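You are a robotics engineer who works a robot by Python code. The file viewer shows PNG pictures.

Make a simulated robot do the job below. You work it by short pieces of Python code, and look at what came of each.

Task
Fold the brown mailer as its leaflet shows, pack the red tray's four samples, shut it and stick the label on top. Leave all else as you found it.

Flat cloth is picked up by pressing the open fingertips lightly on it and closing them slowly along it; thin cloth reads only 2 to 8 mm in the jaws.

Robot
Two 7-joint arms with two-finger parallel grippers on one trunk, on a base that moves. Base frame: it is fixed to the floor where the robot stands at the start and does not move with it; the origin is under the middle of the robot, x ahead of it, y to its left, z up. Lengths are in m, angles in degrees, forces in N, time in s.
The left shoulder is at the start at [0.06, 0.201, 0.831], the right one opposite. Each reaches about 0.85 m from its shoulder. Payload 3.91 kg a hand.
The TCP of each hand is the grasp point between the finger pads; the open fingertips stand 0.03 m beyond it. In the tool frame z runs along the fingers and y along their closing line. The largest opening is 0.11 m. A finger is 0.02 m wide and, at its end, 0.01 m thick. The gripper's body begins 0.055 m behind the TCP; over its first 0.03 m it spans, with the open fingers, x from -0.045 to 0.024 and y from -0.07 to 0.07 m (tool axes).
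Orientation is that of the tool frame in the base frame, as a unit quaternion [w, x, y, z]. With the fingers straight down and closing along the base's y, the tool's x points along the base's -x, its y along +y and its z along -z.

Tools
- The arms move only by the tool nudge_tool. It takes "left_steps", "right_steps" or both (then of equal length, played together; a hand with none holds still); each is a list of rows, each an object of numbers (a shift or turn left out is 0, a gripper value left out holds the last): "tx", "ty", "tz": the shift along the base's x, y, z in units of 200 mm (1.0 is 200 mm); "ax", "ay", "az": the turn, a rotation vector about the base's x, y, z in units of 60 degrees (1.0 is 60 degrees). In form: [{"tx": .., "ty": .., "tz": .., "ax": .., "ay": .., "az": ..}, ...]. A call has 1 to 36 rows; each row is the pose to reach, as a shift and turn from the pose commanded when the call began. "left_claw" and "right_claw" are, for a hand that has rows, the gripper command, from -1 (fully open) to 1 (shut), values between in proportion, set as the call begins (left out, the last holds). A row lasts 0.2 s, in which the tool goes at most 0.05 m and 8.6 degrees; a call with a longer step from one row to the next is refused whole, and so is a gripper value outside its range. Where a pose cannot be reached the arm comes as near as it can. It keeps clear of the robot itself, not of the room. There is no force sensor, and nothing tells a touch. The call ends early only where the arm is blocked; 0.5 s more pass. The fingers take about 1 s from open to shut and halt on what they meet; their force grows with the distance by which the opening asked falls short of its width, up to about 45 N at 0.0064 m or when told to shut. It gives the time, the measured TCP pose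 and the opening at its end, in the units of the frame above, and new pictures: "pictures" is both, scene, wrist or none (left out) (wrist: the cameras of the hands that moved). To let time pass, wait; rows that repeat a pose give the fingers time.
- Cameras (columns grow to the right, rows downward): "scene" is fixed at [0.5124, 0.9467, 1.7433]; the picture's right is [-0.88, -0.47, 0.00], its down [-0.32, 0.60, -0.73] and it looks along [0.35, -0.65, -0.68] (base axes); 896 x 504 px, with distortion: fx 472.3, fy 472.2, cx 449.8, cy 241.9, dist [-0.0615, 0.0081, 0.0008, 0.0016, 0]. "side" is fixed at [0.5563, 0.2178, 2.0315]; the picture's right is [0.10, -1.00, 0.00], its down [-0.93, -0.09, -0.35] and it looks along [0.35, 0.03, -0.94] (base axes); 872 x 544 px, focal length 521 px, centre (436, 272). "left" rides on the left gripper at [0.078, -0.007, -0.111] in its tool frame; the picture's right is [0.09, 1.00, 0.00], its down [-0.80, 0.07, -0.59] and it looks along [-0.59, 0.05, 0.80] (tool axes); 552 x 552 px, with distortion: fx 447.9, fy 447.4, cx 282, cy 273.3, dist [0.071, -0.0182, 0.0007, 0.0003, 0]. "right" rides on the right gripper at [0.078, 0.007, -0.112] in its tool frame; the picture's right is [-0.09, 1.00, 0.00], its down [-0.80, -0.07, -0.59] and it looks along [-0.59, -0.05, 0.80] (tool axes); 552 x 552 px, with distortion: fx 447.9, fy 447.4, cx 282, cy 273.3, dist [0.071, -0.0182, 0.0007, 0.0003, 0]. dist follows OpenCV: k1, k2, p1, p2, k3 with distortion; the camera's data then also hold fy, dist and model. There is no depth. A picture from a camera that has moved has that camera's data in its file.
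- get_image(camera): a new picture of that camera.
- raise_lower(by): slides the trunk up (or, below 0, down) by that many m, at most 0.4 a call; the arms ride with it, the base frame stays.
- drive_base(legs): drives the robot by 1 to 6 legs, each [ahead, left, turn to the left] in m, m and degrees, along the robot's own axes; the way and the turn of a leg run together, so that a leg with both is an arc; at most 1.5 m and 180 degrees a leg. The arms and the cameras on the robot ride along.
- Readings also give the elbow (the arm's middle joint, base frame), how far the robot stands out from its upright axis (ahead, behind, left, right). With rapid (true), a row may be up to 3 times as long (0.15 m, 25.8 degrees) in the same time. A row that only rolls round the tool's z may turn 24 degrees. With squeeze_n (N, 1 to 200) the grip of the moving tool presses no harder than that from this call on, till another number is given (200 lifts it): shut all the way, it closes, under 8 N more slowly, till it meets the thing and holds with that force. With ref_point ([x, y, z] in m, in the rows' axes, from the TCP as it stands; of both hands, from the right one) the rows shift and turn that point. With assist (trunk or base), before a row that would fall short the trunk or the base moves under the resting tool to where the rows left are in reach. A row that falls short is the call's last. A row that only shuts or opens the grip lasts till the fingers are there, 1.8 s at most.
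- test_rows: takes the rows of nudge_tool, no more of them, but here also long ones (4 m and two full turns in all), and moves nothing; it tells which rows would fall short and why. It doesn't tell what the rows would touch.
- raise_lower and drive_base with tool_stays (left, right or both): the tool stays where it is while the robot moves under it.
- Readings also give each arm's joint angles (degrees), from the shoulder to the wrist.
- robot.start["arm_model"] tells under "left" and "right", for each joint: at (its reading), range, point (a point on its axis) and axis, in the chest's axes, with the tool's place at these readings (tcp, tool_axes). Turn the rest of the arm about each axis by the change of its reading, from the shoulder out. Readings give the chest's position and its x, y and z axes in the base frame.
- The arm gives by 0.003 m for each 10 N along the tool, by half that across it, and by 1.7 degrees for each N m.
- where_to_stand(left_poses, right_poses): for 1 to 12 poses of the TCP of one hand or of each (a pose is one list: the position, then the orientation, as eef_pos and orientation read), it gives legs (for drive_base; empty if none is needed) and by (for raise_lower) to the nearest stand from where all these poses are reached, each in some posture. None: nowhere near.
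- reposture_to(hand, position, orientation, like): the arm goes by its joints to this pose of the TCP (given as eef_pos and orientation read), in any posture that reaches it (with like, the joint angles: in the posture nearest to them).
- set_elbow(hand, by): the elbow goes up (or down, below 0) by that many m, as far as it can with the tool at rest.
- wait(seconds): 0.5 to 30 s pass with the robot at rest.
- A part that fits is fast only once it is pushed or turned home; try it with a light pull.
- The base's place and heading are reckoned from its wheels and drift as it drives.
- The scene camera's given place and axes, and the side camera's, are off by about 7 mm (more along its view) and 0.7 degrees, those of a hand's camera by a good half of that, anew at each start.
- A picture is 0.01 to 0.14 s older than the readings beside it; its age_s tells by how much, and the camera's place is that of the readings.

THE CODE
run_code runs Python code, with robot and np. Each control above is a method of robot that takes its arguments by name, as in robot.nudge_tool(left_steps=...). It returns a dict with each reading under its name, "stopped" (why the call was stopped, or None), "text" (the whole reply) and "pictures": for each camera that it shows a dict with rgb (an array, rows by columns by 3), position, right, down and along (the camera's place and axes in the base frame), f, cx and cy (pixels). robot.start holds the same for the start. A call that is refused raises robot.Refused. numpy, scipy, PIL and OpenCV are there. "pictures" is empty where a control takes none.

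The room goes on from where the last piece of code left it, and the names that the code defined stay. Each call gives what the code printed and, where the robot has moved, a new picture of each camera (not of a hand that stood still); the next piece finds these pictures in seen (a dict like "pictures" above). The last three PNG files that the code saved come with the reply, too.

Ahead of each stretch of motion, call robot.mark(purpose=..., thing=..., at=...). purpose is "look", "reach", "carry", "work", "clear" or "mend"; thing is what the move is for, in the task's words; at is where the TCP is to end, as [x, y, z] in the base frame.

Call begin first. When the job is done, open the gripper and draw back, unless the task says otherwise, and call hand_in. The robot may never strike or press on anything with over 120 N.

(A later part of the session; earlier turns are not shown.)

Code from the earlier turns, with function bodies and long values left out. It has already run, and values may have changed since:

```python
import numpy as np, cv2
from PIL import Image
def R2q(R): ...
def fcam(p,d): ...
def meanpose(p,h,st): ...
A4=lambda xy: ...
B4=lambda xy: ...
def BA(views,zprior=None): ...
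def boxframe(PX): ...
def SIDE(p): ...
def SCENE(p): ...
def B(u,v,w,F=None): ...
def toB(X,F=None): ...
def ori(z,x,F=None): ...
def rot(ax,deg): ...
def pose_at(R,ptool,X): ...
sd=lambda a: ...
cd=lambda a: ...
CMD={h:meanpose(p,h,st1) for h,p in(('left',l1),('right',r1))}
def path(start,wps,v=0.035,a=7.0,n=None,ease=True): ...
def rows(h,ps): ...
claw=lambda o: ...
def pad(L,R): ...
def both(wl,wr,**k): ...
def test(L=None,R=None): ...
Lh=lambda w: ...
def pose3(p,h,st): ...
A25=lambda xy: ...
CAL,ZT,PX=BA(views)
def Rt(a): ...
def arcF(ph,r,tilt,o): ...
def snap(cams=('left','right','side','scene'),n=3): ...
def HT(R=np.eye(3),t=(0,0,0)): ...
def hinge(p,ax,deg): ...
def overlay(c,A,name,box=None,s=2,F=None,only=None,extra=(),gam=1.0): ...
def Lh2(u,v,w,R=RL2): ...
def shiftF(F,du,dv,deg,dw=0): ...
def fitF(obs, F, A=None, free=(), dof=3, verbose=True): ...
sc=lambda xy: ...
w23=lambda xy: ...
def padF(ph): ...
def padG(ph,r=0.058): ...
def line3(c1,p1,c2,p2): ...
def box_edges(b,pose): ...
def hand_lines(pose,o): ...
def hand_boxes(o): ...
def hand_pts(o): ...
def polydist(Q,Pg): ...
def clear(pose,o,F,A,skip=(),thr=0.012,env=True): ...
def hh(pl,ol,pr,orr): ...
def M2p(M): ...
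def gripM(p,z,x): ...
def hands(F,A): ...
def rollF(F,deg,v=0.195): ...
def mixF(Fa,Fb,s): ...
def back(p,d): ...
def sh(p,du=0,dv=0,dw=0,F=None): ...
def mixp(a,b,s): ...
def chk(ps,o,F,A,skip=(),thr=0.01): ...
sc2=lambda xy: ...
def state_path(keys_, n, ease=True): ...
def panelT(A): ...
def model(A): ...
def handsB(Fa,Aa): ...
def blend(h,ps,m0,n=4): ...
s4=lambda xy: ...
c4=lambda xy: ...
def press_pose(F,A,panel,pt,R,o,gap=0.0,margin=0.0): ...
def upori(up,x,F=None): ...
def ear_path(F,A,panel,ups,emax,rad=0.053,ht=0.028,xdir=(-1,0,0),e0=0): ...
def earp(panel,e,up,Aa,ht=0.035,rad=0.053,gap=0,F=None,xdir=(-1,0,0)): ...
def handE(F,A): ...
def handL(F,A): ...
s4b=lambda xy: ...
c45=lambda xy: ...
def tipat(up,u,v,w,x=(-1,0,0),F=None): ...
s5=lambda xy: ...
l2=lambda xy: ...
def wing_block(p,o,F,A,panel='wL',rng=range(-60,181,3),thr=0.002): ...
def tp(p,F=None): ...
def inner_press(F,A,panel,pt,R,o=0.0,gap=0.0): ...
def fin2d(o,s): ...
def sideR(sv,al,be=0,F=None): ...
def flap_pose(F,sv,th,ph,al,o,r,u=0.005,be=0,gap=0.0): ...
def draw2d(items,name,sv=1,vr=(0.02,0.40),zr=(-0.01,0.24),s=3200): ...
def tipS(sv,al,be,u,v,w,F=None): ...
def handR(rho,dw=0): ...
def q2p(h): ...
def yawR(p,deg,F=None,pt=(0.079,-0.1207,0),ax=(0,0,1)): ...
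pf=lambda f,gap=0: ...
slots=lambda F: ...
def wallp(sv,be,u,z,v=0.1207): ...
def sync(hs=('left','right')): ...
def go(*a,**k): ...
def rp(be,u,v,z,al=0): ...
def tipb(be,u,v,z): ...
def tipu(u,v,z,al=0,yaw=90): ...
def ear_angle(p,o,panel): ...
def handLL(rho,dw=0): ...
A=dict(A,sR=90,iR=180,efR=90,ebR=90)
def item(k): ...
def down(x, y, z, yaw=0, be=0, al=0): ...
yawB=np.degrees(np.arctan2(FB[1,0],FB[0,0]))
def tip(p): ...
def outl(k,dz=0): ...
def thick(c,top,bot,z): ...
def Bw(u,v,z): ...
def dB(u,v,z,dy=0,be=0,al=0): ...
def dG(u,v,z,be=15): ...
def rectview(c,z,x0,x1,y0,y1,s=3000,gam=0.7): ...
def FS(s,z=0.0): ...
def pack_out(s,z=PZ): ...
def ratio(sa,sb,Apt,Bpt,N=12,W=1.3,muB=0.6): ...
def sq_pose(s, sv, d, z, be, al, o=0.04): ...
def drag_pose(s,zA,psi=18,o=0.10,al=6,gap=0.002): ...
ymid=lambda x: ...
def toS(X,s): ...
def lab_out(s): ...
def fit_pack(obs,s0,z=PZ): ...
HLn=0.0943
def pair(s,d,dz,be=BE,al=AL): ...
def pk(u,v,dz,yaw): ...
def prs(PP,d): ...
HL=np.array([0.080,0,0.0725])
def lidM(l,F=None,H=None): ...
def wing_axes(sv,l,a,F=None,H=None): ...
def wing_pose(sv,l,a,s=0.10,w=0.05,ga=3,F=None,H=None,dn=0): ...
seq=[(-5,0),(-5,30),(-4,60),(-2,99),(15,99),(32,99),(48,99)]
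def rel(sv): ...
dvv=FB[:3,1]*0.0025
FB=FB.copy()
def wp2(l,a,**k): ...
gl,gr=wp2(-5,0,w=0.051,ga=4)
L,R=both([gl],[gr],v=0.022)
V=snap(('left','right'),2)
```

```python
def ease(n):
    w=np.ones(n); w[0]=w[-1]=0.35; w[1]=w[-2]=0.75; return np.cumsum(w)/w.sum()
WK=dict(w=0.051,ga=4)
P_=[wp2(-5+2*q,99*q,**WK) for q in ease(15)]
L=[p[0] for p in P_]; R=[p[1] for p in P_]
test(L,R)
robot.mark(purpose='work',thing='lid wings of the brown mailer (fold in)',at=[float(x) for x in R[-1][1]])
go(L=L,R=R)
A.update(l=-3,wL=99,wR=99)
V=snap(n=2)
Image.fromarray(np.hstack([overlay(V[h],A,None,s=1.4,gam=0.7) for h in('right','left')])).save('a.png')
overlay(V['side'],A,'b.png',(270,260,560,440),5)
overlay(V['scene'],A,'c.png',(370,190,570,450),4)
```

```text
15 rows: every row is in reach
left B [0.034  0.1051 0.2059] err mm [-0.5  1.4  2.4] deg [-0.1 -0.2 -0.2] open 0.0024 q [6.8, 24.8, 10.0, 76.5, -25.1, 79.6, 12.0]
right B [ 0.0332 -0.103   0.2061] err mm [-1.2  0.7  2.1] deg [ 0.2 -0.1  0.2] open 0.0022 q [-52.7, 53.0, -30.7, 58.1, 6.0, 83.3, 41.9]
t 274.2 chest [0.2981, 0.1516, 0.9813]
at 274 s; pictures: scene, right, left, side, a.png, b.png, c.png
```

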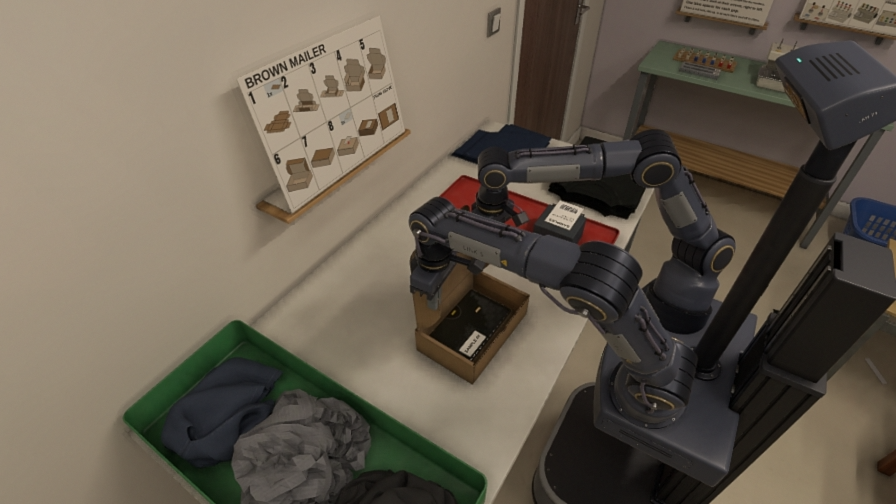

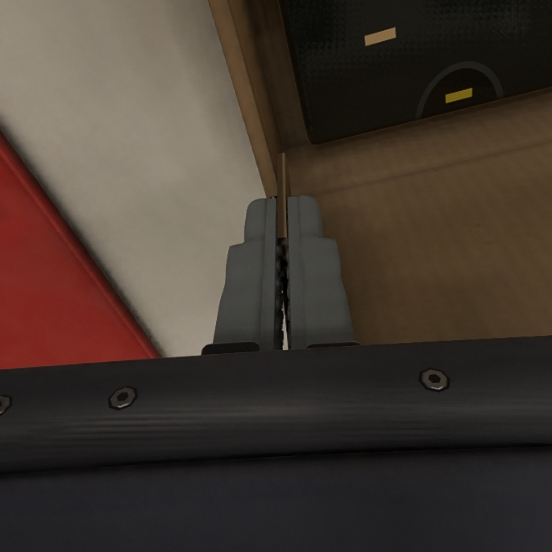

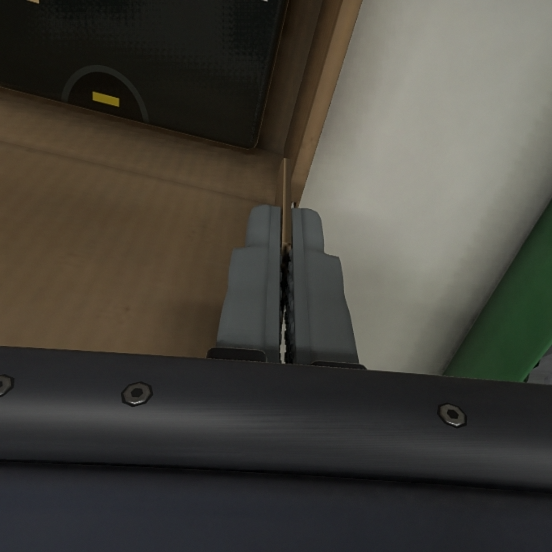

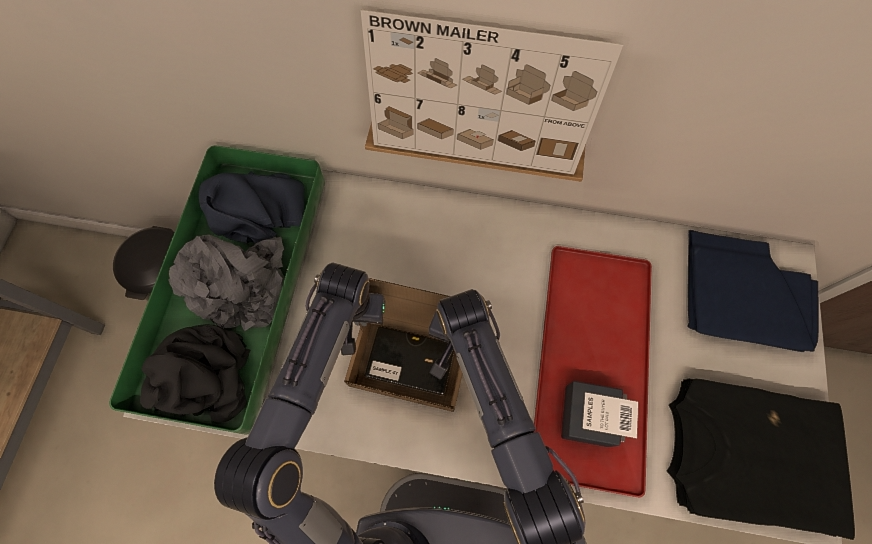

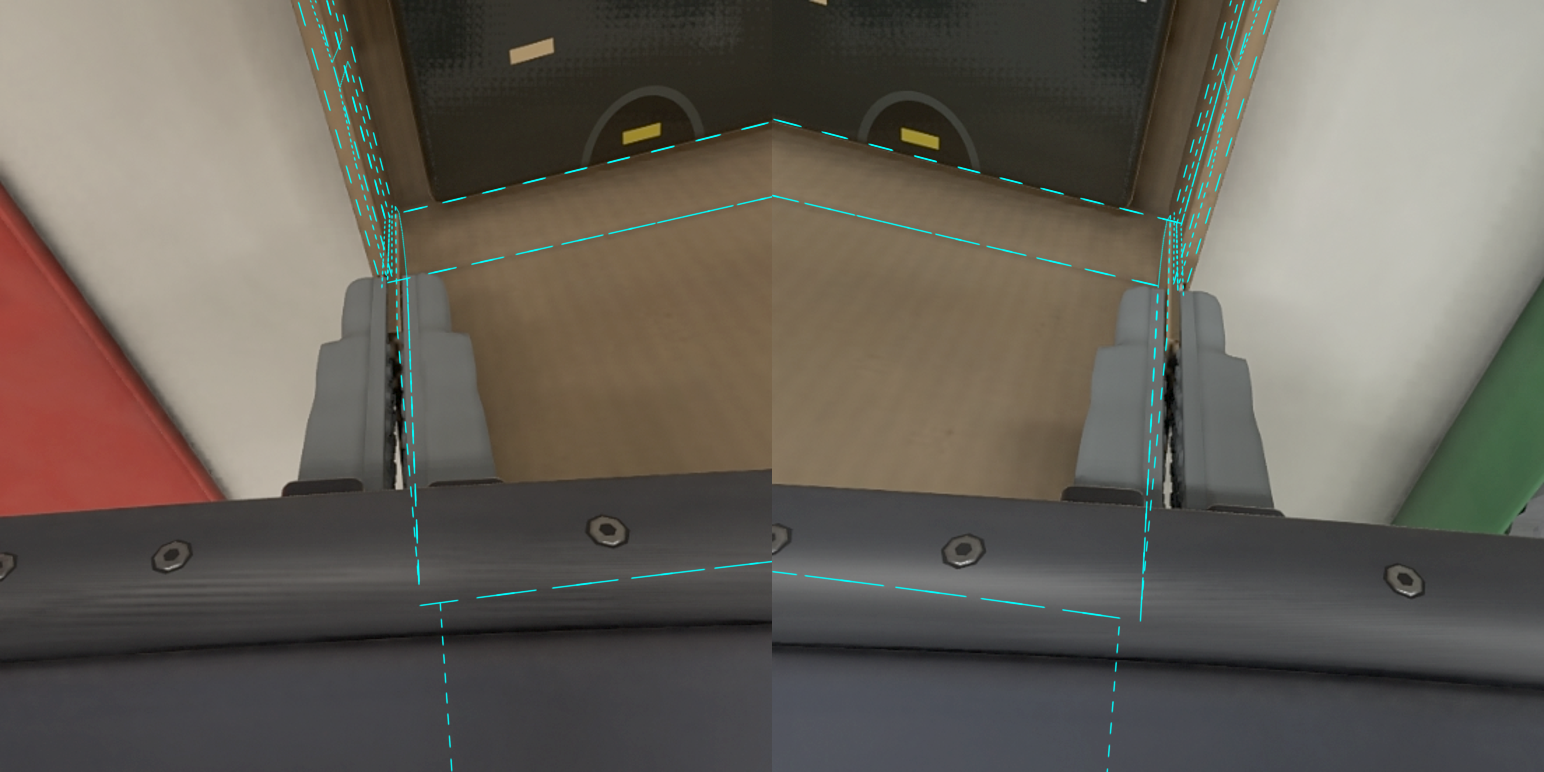

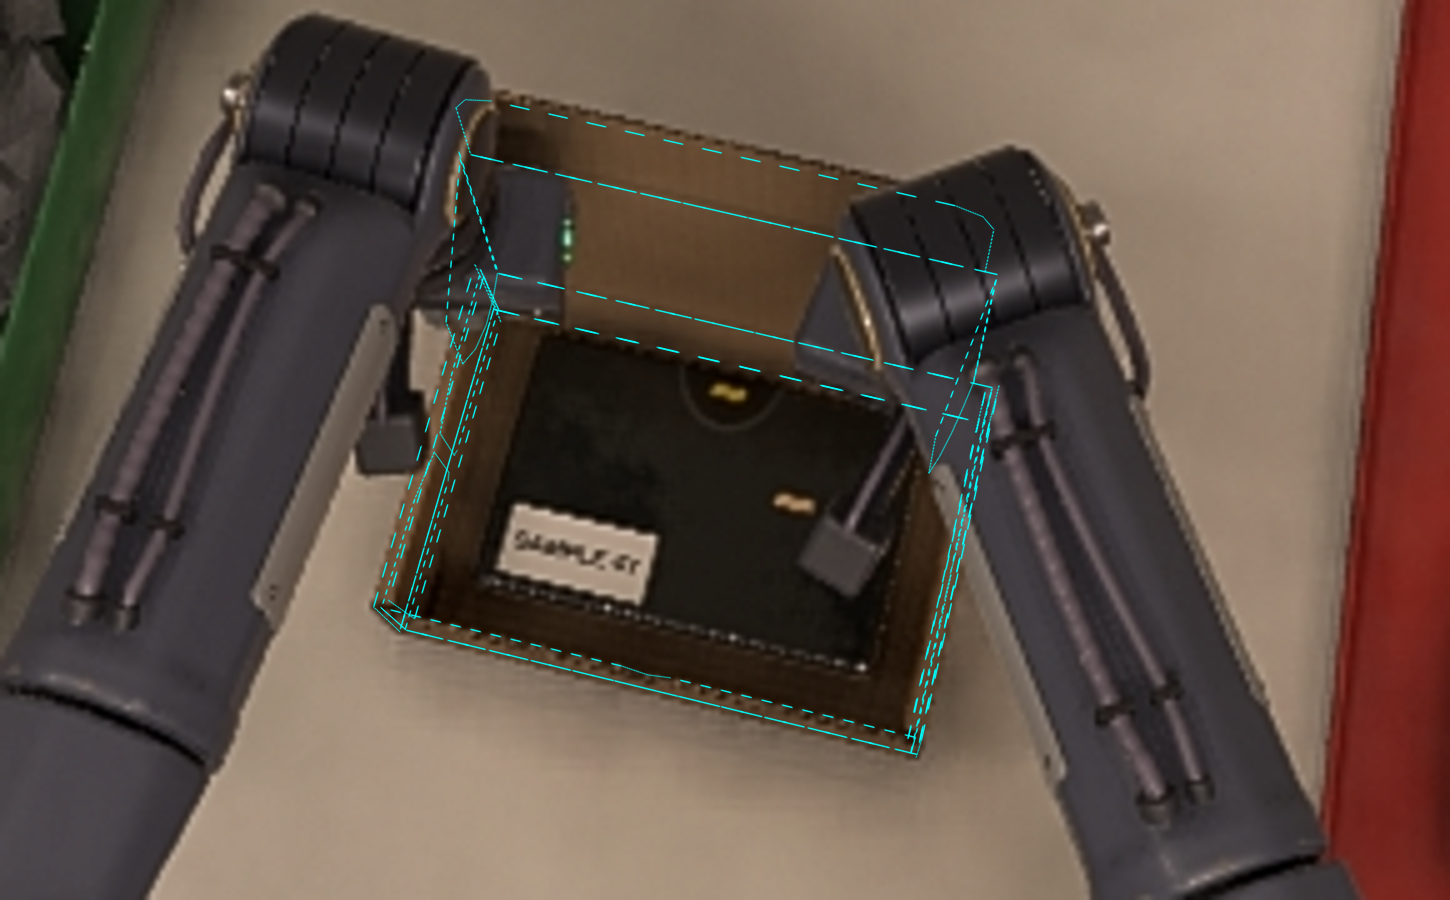

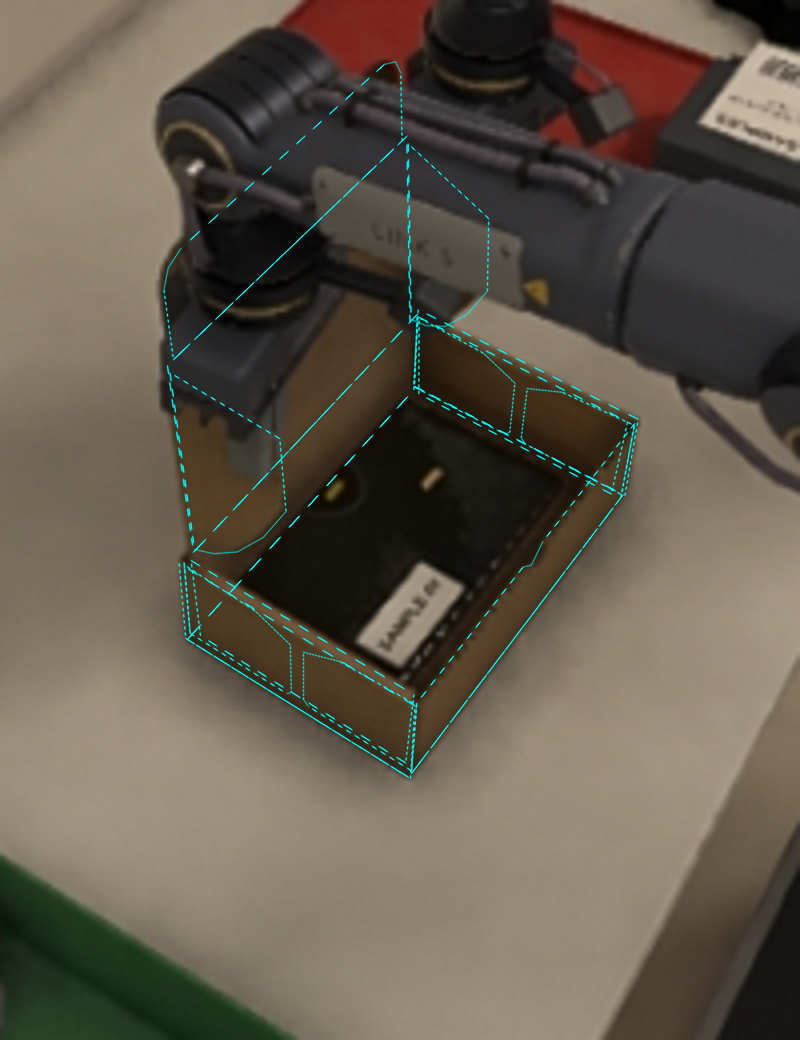

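```python
LT=50
P_=[wp2(-3+(LT+3)*q,99,**WK) for q in ease(11)]
L=[(p[0][0],p[0][1]-np.array([0,0,0.001*q])) for p,q in zip(P_,ease(11))]; R=[(p[1][0],p[1][1]-np.array([0,0,0.001*q])) for p,q in zip(P_,ease(11))]
test(L,R)
print(clear(L[-1],0.003,FB,dict(A,l=LT),skip=('wL',),thr=0.025))
robot.mark(purpose='work',thing='lid of the brown mailer (wings into the box)',at=[float(x) for x in R[-1][1]])
go(L=L,R=R)
A.update(l=LT)
V=snap(n=2)
Image.fromarray(np.hstack([overlay(V[h],A,None,s=1.4,gam=0.7) for h in('right','left')])).save('a.png')
overlay(V['side'],A,'b.png',(270,260,560,440),5)
overlay(V['scene'],A,'c.png',(370,190,570,450),4)
```

```text
11 rows: every row is in reach
{'motor/t': 8, 'tipp/efL': 19, 'tipp/sL': 16, 'tipp/iL': 12, 'tipm/iL': 20}
left B [-0.0533  0.1048  0.1162] err mm [-0.   1.1  2.9] deg [ 0.3 -0.7 -0.4] open 0.0024 q [-0.1, 4.4, -21.7, 138.9, -27.7, -21.0, 5.4]
right B [-0.0546 -0.1042  0.1153] err mm [-1.4 -0.5  1.5] deg [-0.1  0.3  0.4] open 0.0022 q [-86.2, 51.3, -35.4, 113.5, -71.3, 31.7, 132.4]
t 278.3 chest [0.2954, 0.1513, 0.9811]
at 278 s; pictures: scene, right, left, side, a.png, b.png, c.png
```

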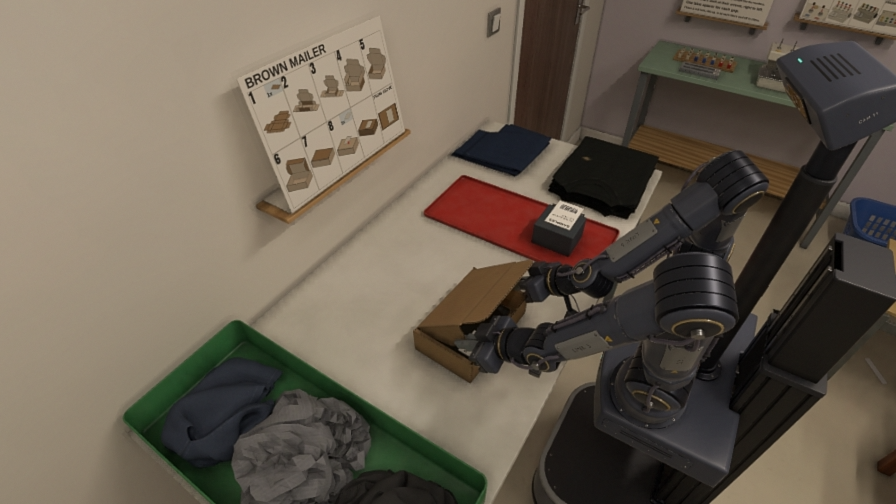

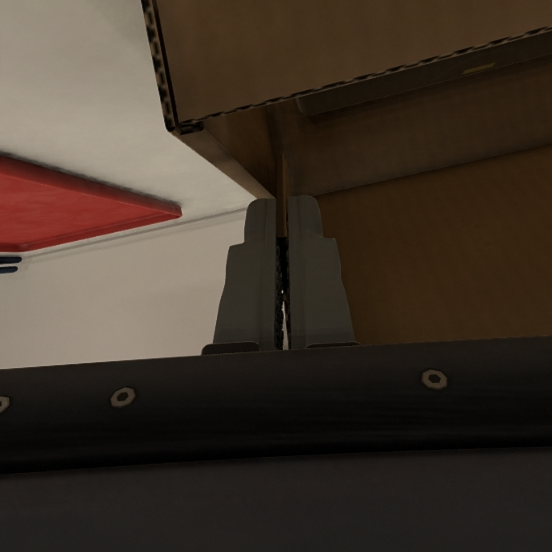

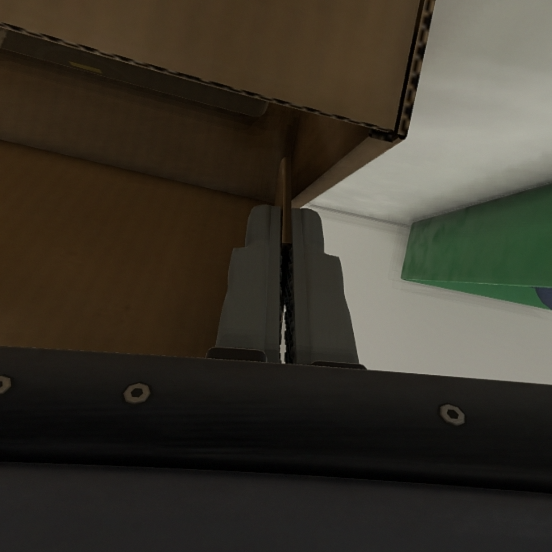

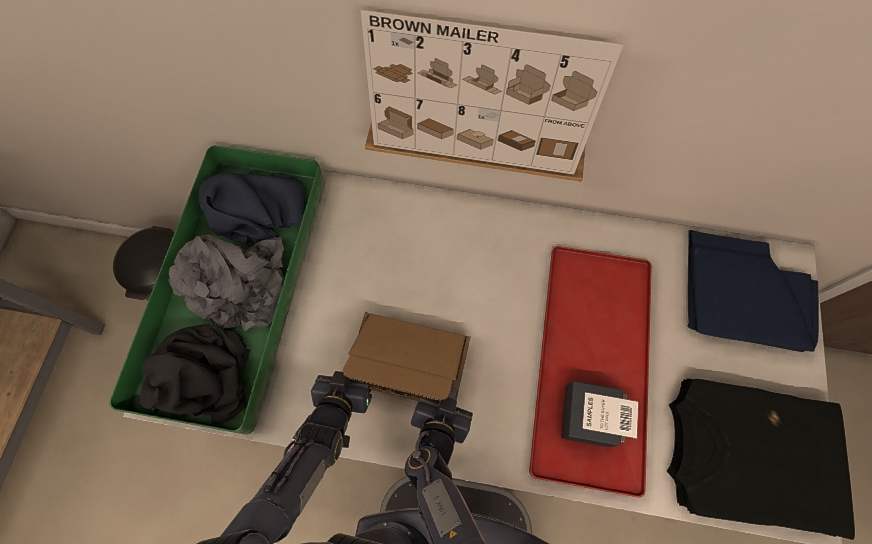

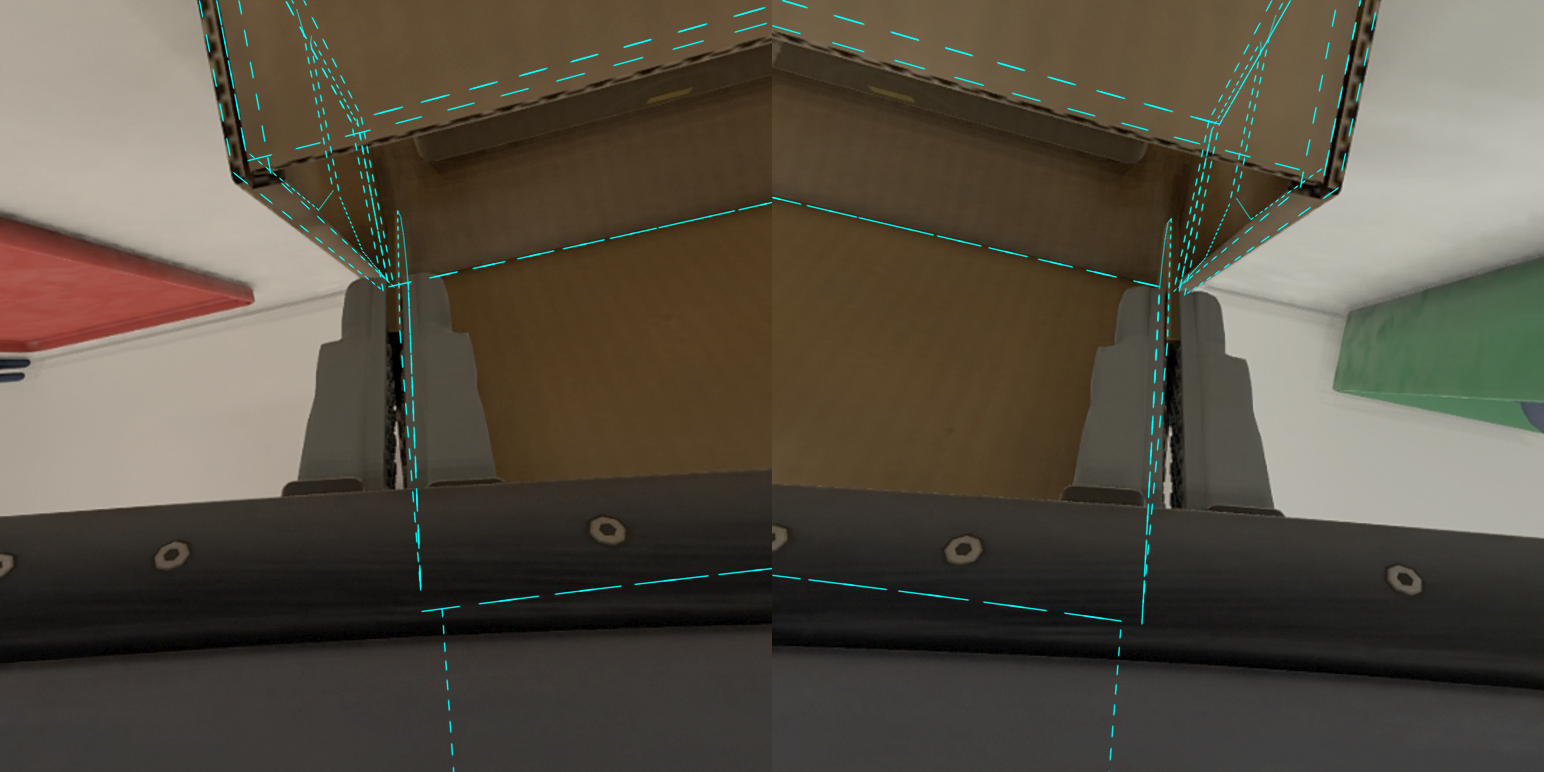

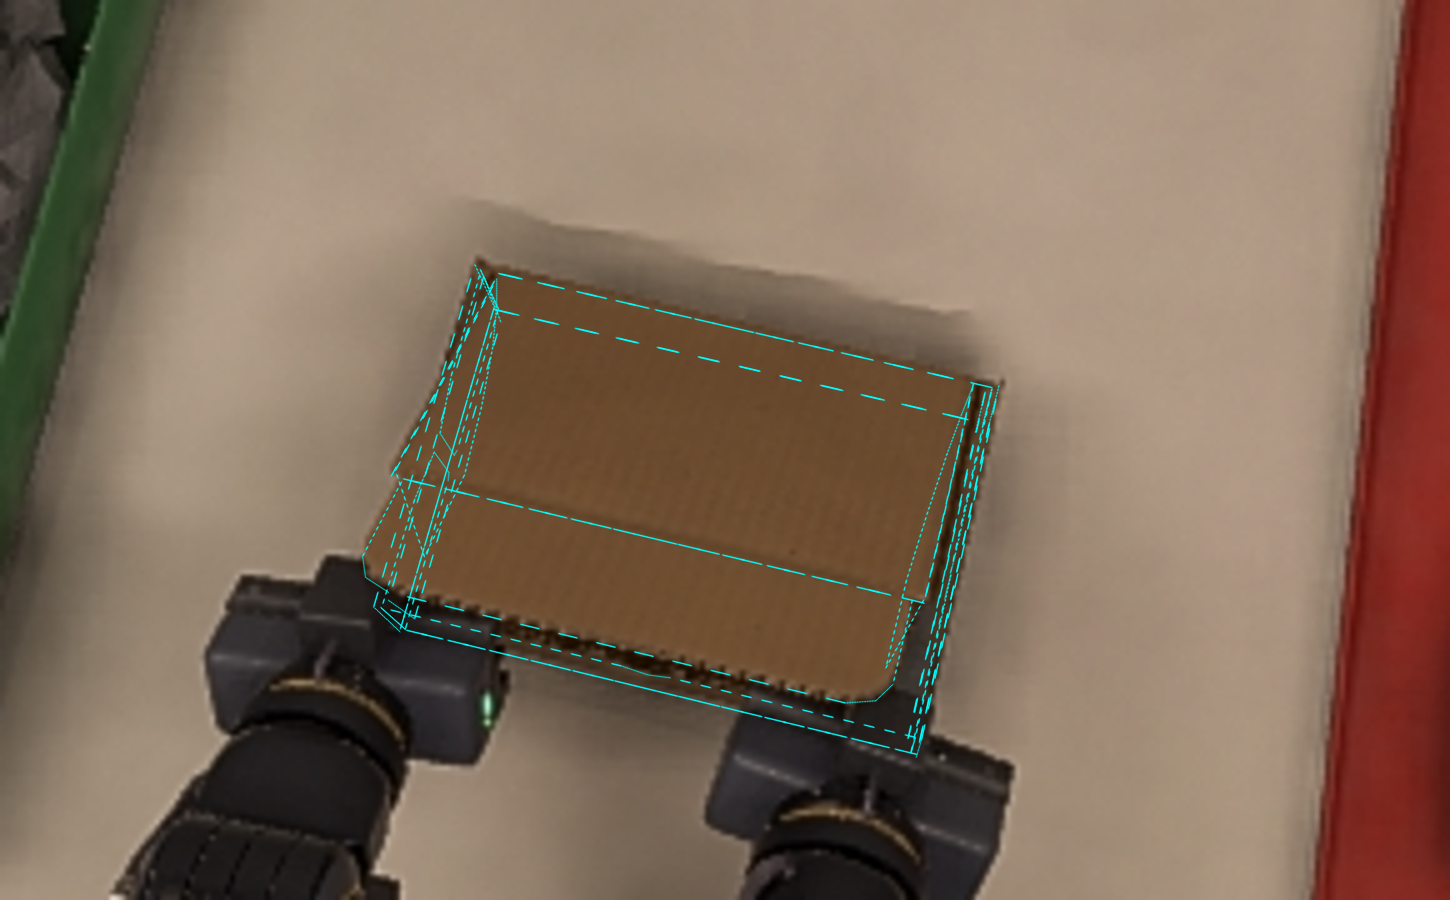

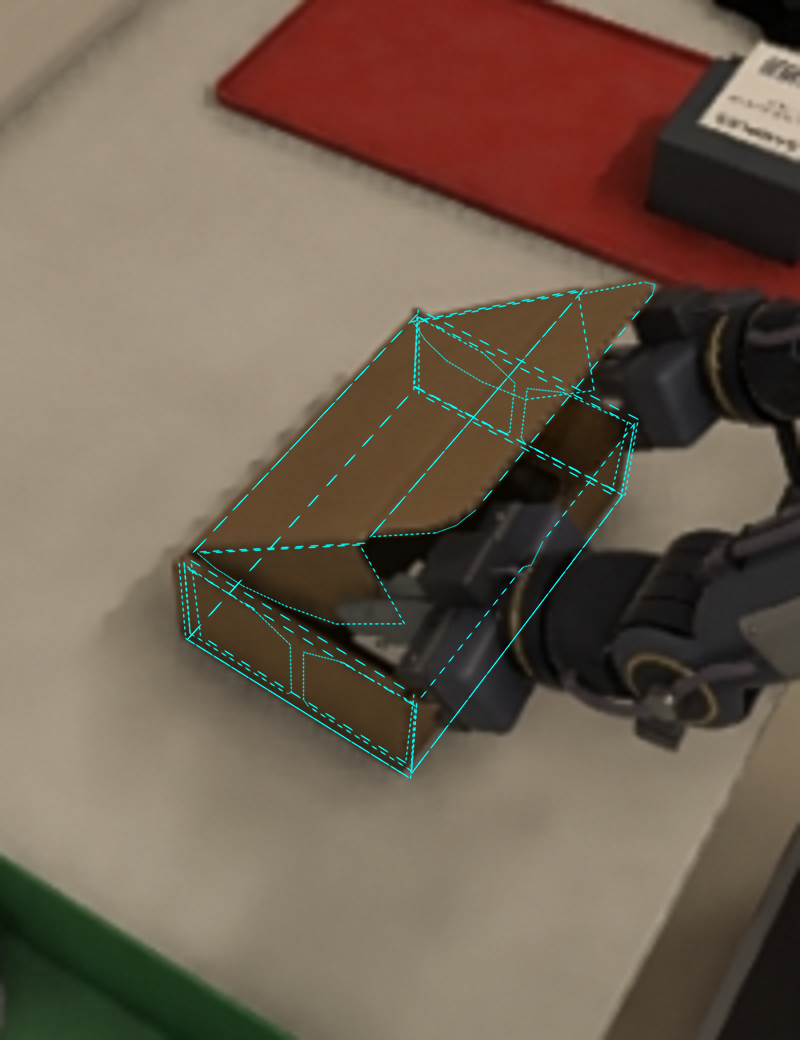

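```python
def tips_cloud(o):
    return np.array([(x,s*y,z) for x in(-0.01,0.01) for s in(1,-1) for y in(o/2,o/2+0.008) for z in(0.03,)]+[(x,s*y,z) for x in(-0.01,0.01) for s in(1,-1) for y in(o/2,o/2+0.01) for z in np.linspace(-0.05,0.026,20)])
def flapF(l,t,F=None):
    M=lidM(l,F); C=M[:3,3]+M[:3,0]*0.153; M2=lidM(l+t,F); return C,M2[:3,0],-M2[:3,2],M[:3,1]
def flap_push(l,t,dc,gap=0.0,v=0.0,be=30,o=0.045,F=None):
    C,ed,no,ev=flapF(l,t,F); F_=FB if F is None else F; R=down(0,0,0,np.degrees(np.arctan2(F_[1,0],F_[0,0])),be)[0]
    p=pose_at(R,(0,0,0.03),C+ed*dc+ev*v); Q=tips_cloud(o)@R.T+p[1]-C; m=(Q@ed>-0.002)&(Q@ed<0.066)
    return (R,p[1]+no*(0.0013+gap-(Q[m]@no).min())-np.array([0,0,0.0015]))
def lid_push(l,s,gap=0.0,v=0.0,yaw=-60,be=12,o=0.0,F=None):
    M=lidM(l,F); es,ev,no=M[:3,0],M[:3,1],-M[:3,2]; R=down(0,0,0,yawB+yaw,be)[0]
    p=pose_at(R,(0,0,0.03),M[:3,3]+es*s+ev*v); Q=tips_cloud(o)@R.T+p[1]-M[:3,3]; m=(Q@es>0)&(Q@es<0.153)
    return (R,p[1]+no*(0.0013+gap-(Q[m]@no).min())-np.array([0,0,0.002]))
def retreat(sv):
    i=0 if sv>0 else 1
    a=wp2(LT,99,s=0.147,w=0.054,ga=4)[i]; b=wp2(LT,99,s=0.158,w=0.05,ga=1)[i]; b=(b[0],b[1]+FB[:3,1]*sv*0.05)
    return [a,b]
OR=0.045
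wr=retreat(-1)+[dB(-0.095,-0.172,0.195,-3,42),dB(-0.095,-0.10,0.235,0,33),flap_push(LT,0,0.058,0.022,v=-0.012),flap_push(LT,0,0.056,0.004)]
R=path(CMD['right'],wr,v=0.035,a=7)
test(R=R); chk(R,OR,FB,A,thr=0.009); print([hh(CMD['left'],0.003,p,OR) for p in R])
OL=0.03
wl=retreat(1)+[dB(-0.07,0.185,0.185,-8,42),dB(-0.005,0.165,0.21,-35,25),dB(0.035,0.06,0.185,-58,14),lid_push(LT,0.066,0.025,v=0.008,o=OL),lid_push(LT,0.07,0.003,o=OL)]
L=path(CMD['left'],wl,v=0.035,a=7.5)
Lp,Rp=[CMD['left']]*3+L,[R[4],R[9],R[-1]]+[R[-1]]*len(L)
test(Lp,Rp); chk(L,OL,FB,A,thr=0.009); print([hh(p,OL,R[-1],OR) for p in L])
TS=[(0,0.056),(30,0.047),(65,0.040),(90,0.041),(112,0.043)]
dcs=lambda t:np.interp(t,[a for a,b in TS],[b for a,b in TS])
for t in (0,30,60,90,112): p=flap_push(LT,t,dcs(t)); print(t,tp(p),hh(L[-1],OL,p,OR),clear(p,OR,FB,dict(A,t=t),skip=('t',),thr=0.012))
for l in (60,66,70): p=flap_push(l,110,0.042); q=lid_push(l,0.07,o=OL); print(l,tp(p),hh(q,OL,p,OR),clear(p,OR,FB,dict(A,l=l,t=110),skip=('t',),thr=0.012),clear(q,OL,FB,dict(A,l=l,t=110),skip=('l',),thr=0.012))
```

```text
13 rows: every row is in reach
  row 12 {'tipp/t': 2, 'tipm/t': 2}
[82, 82, 100, 136, 154, 170, 163, 132, 104, 81, 64, 49, 36]
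21 rows: left hand would fall short: row 18, 19, 20, 21 (row 18: joint 1 at its end (1 is at the shoulder); short by 0.035 m and 4.0 degrees; another posture of the arm reaches the last pose; with assist the robot looks for a place from which the rows are in reach)
  row 17 {'tipm/l': 0}
[36, 40, 47, 60, 68, 76, 78, 78, 78, 79, 80, 70, 57, 51, 48, 48, 44, 33]
0 [-0.0732 -0.      0.2135] 36 {}
30 [-0.0821 -0.      0.1851] 50 {}
60 [-0.0768 -0.      0.1582] 46 {}
90 [-0.0672 -0.      0.141 ] 37 {}
112 [-0.0581 -0.      0.1309] 29 {}
60 [-0.0686 -0.      0.1077] 28 {} {}
66 [-0.0723 -0.      0.092 ] 27 {} {}
70 [-0.0737 -0.      0.0813] 25 {'tipp/f': 4, 'tipm/f': 4} {}
at 278 s; pictures: scene, side
```

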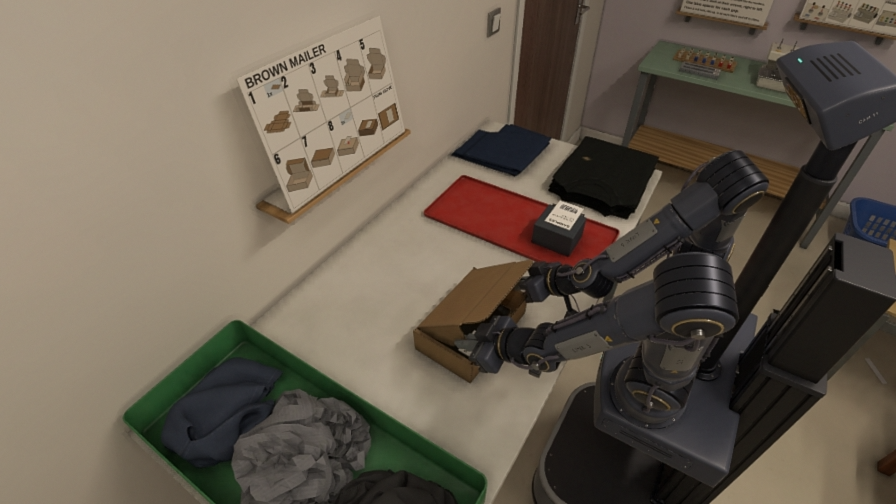

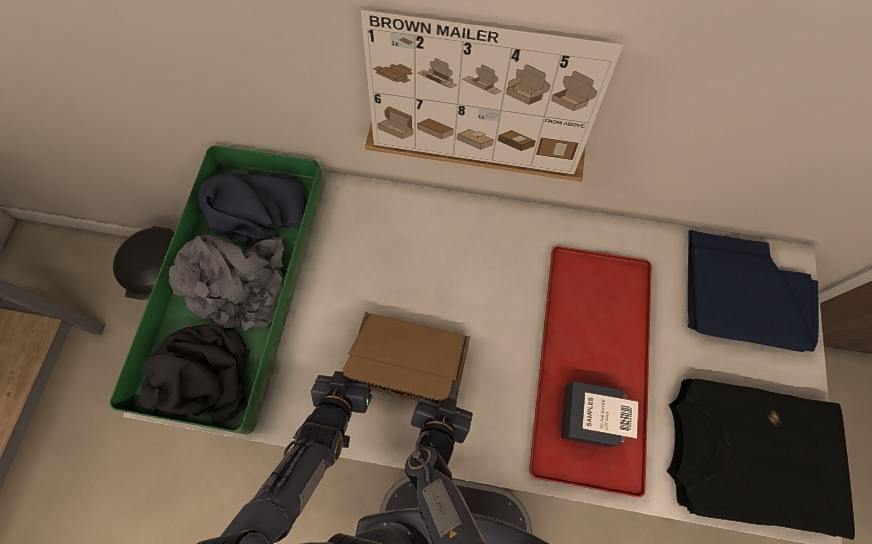

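```python
def tl(wl,wr=None,tag=''):
    L=path(CMD['left'],wl,v=0.035,a=7.5); print(tag,end=' '); test(L); return L
for yaw,be in ((-60,12),(-45,15),(-30,12),(-85,10)):
    fin=[lid_push(LT,0.066,0.025,v=0.008,o=OL,yaw=yaw,be=be),lid_push(LT,0.07,0.003,o=OL,yaw=yaw,be=be)]
    tl(retreat(1)+[dB(-0.07,0.185,0.185,-8,42),dB(-0.005,0.165,0.21,yaw*0.6,25),dB(0.035,0.06,0.185,yaw,14)]+fin,tag=f'A {yaw}')
    tl(retreat(1)+[dB(-0.05,0.185,0.16,0,35),dB(0.01,0.17,0.18,yaw*0.3,15),dB(0.04,0.06,0.175,yaw*0.8,12)]+fin,tag=f'B {yaw}')
    a=wp2(LT,99,s=0.143,w=0.054,ga=0)[0]; b=wp2(LT,95,s=0.15,w=0.05,ga=-3)[0]; b=(b[0],b[1]+FB[:3,1]*0.055)
    tl([a,b,dB(-0.04,0.185,0.16,0,32),dB(0.02,0.16,0.18,yaw*0.3,12),dB(0.04,0.06,0.175,yaw*0.8,12)]+fin,tag=f'C {yaw}')
```

```text
A -60 18 rows: every row is in reach
B -60 18 rows: every row is in reach
C -60 18 rows: every row is in reach
A -45 17 rows: every row is in reach
B -45 17 rows: every row is in reach
C -45 16 rows: every row is in reach
A -30 16 rows: every row is in reach
B -30 16 rows: every row is in reach
C -30 16 rows: every row is in reach
A -85 21 rows: every row is in reach
B -85 21 rows: every row is in reach
C -85 21 rows: every row is in reach
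at 278 s; pictures: scene, side
```

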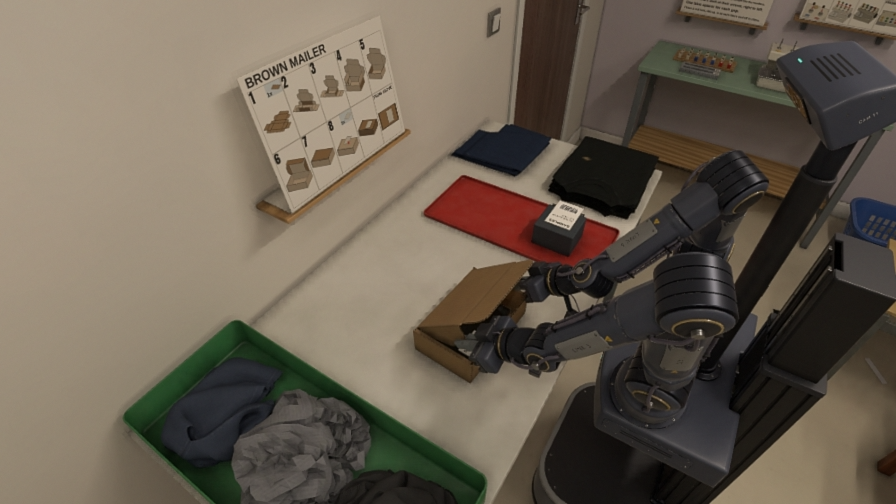

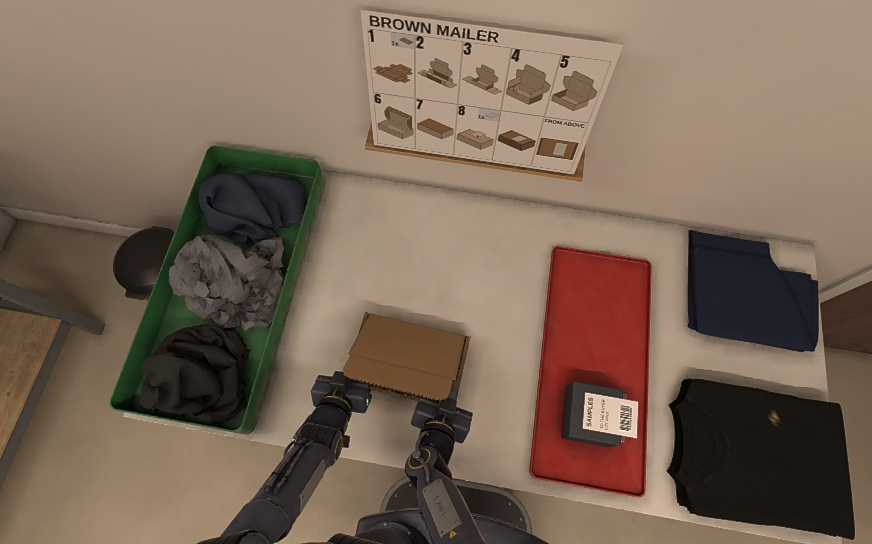

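```python
robot.mark(purpose='clear',thing='right lid wing',at=[float(x) for x in wr[1][1]])
go(R=[CMD['right']],ro=OR,sq=200)
R=path(CMD['right'],wr,v=0.035,a=7); test(R=R)
robot.mark(purpose='reach',thing='tuck flap of the brown mailer',at=[float(x) for x in R[-1][1]])
go(R=R)
V=snap(n=2)
Image.fromarray(np.hstack([overlay(V[h],A,None,s=1.4,gam=0.7) for h in('right','left')])).save('a.png')
overlay(V['scene'],A,'c.png',(370,190,570,450),4)
yaw,be=-60,12
fin=[lid_push(LT,0.066,0.025,v=0.008,o=OL,yaw=yaw,be=be),lid_push(LT,0.07,0.003,o=OL,yaw=yaw,be=be)]
a=wp2(LT,99,s=0.145,w=0.054,ga=1)[0]; b=wp2(LT,95,s=0.152,w=0.05,ga=-2)[0]; b=(b[0],b[1]+FB[:3,1]*0.06)
L=tl([a,b,dB(-0.045,0.19,0.16,0,34),dB(0.02,0.165,0.18,yaw*0.3,14),dB(0.04,0.06,0.178,yaw*0.8,12)]+fin)
chk(L,OL,FB,A,thr=0.012); print([hh(p,OL,CMD['right'],OR) for p in L])
```

```text
left B [-0.0532  0.1049  0.1163] err mm [0.1 1.2 3. ] deg [ 0.1 -0.5 -0.4] open 0.0024 q [0.0, 4.4, -21.7, 138.8, -27.8, -20.8, 5.5]
right B [-0.0555 -0.1039  0.1155] err mm [-2.2 -0.3  1.7] deg [-0.2  0.1  0.2] open 0.0452 q [-86.5, 51.5, -35.5, 113.5, -71.3, 32.0, 132.8]
t 279.4 chest [0.2953, 0.151, 0.981]
13 rows: every row is in reach
left B [-0.0536  0.105   0.1163] err mm [-0.3  1.3  3. ] deg [ 0.1 -0.5 -0.4] open 0.0024 q [0.0, 4.3, -21.7, 138.8, -27.8, -20.7, 5.5]
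right B [-0.0862 -0.001   0.2431] err mm [-0.5 -1.   0.5] deg [-0.3  0.  -0.3] open 0.0452 q [-74.5, 45.7, -18.0, 74.4, -26.0, 67.2, 71.0]
t 282.6 chest [0.2953, 0.1511, 0.981]
 18 rows: left hand would fall short: row 16 (row 16: the arm would meet the other arm; short by 0.037 m and 6.0 degrees; another posture of the arm reaches the last pose; with assist the robot looks for a place from which the rows are in reach)
  row 0 {'motor/t': 8, 'tipp/wL': 11}
  row 2 {'tipm/wL': 12}
  row 17 {'tipm/l': 0}
[34, 36, 45, 64, 68, 74, 76, 78, 80, 81, 76, 65, 56, 49, 47, 48, 44, 33]
at 283 s; pictures: scene, right, side, a.png, c.png
```

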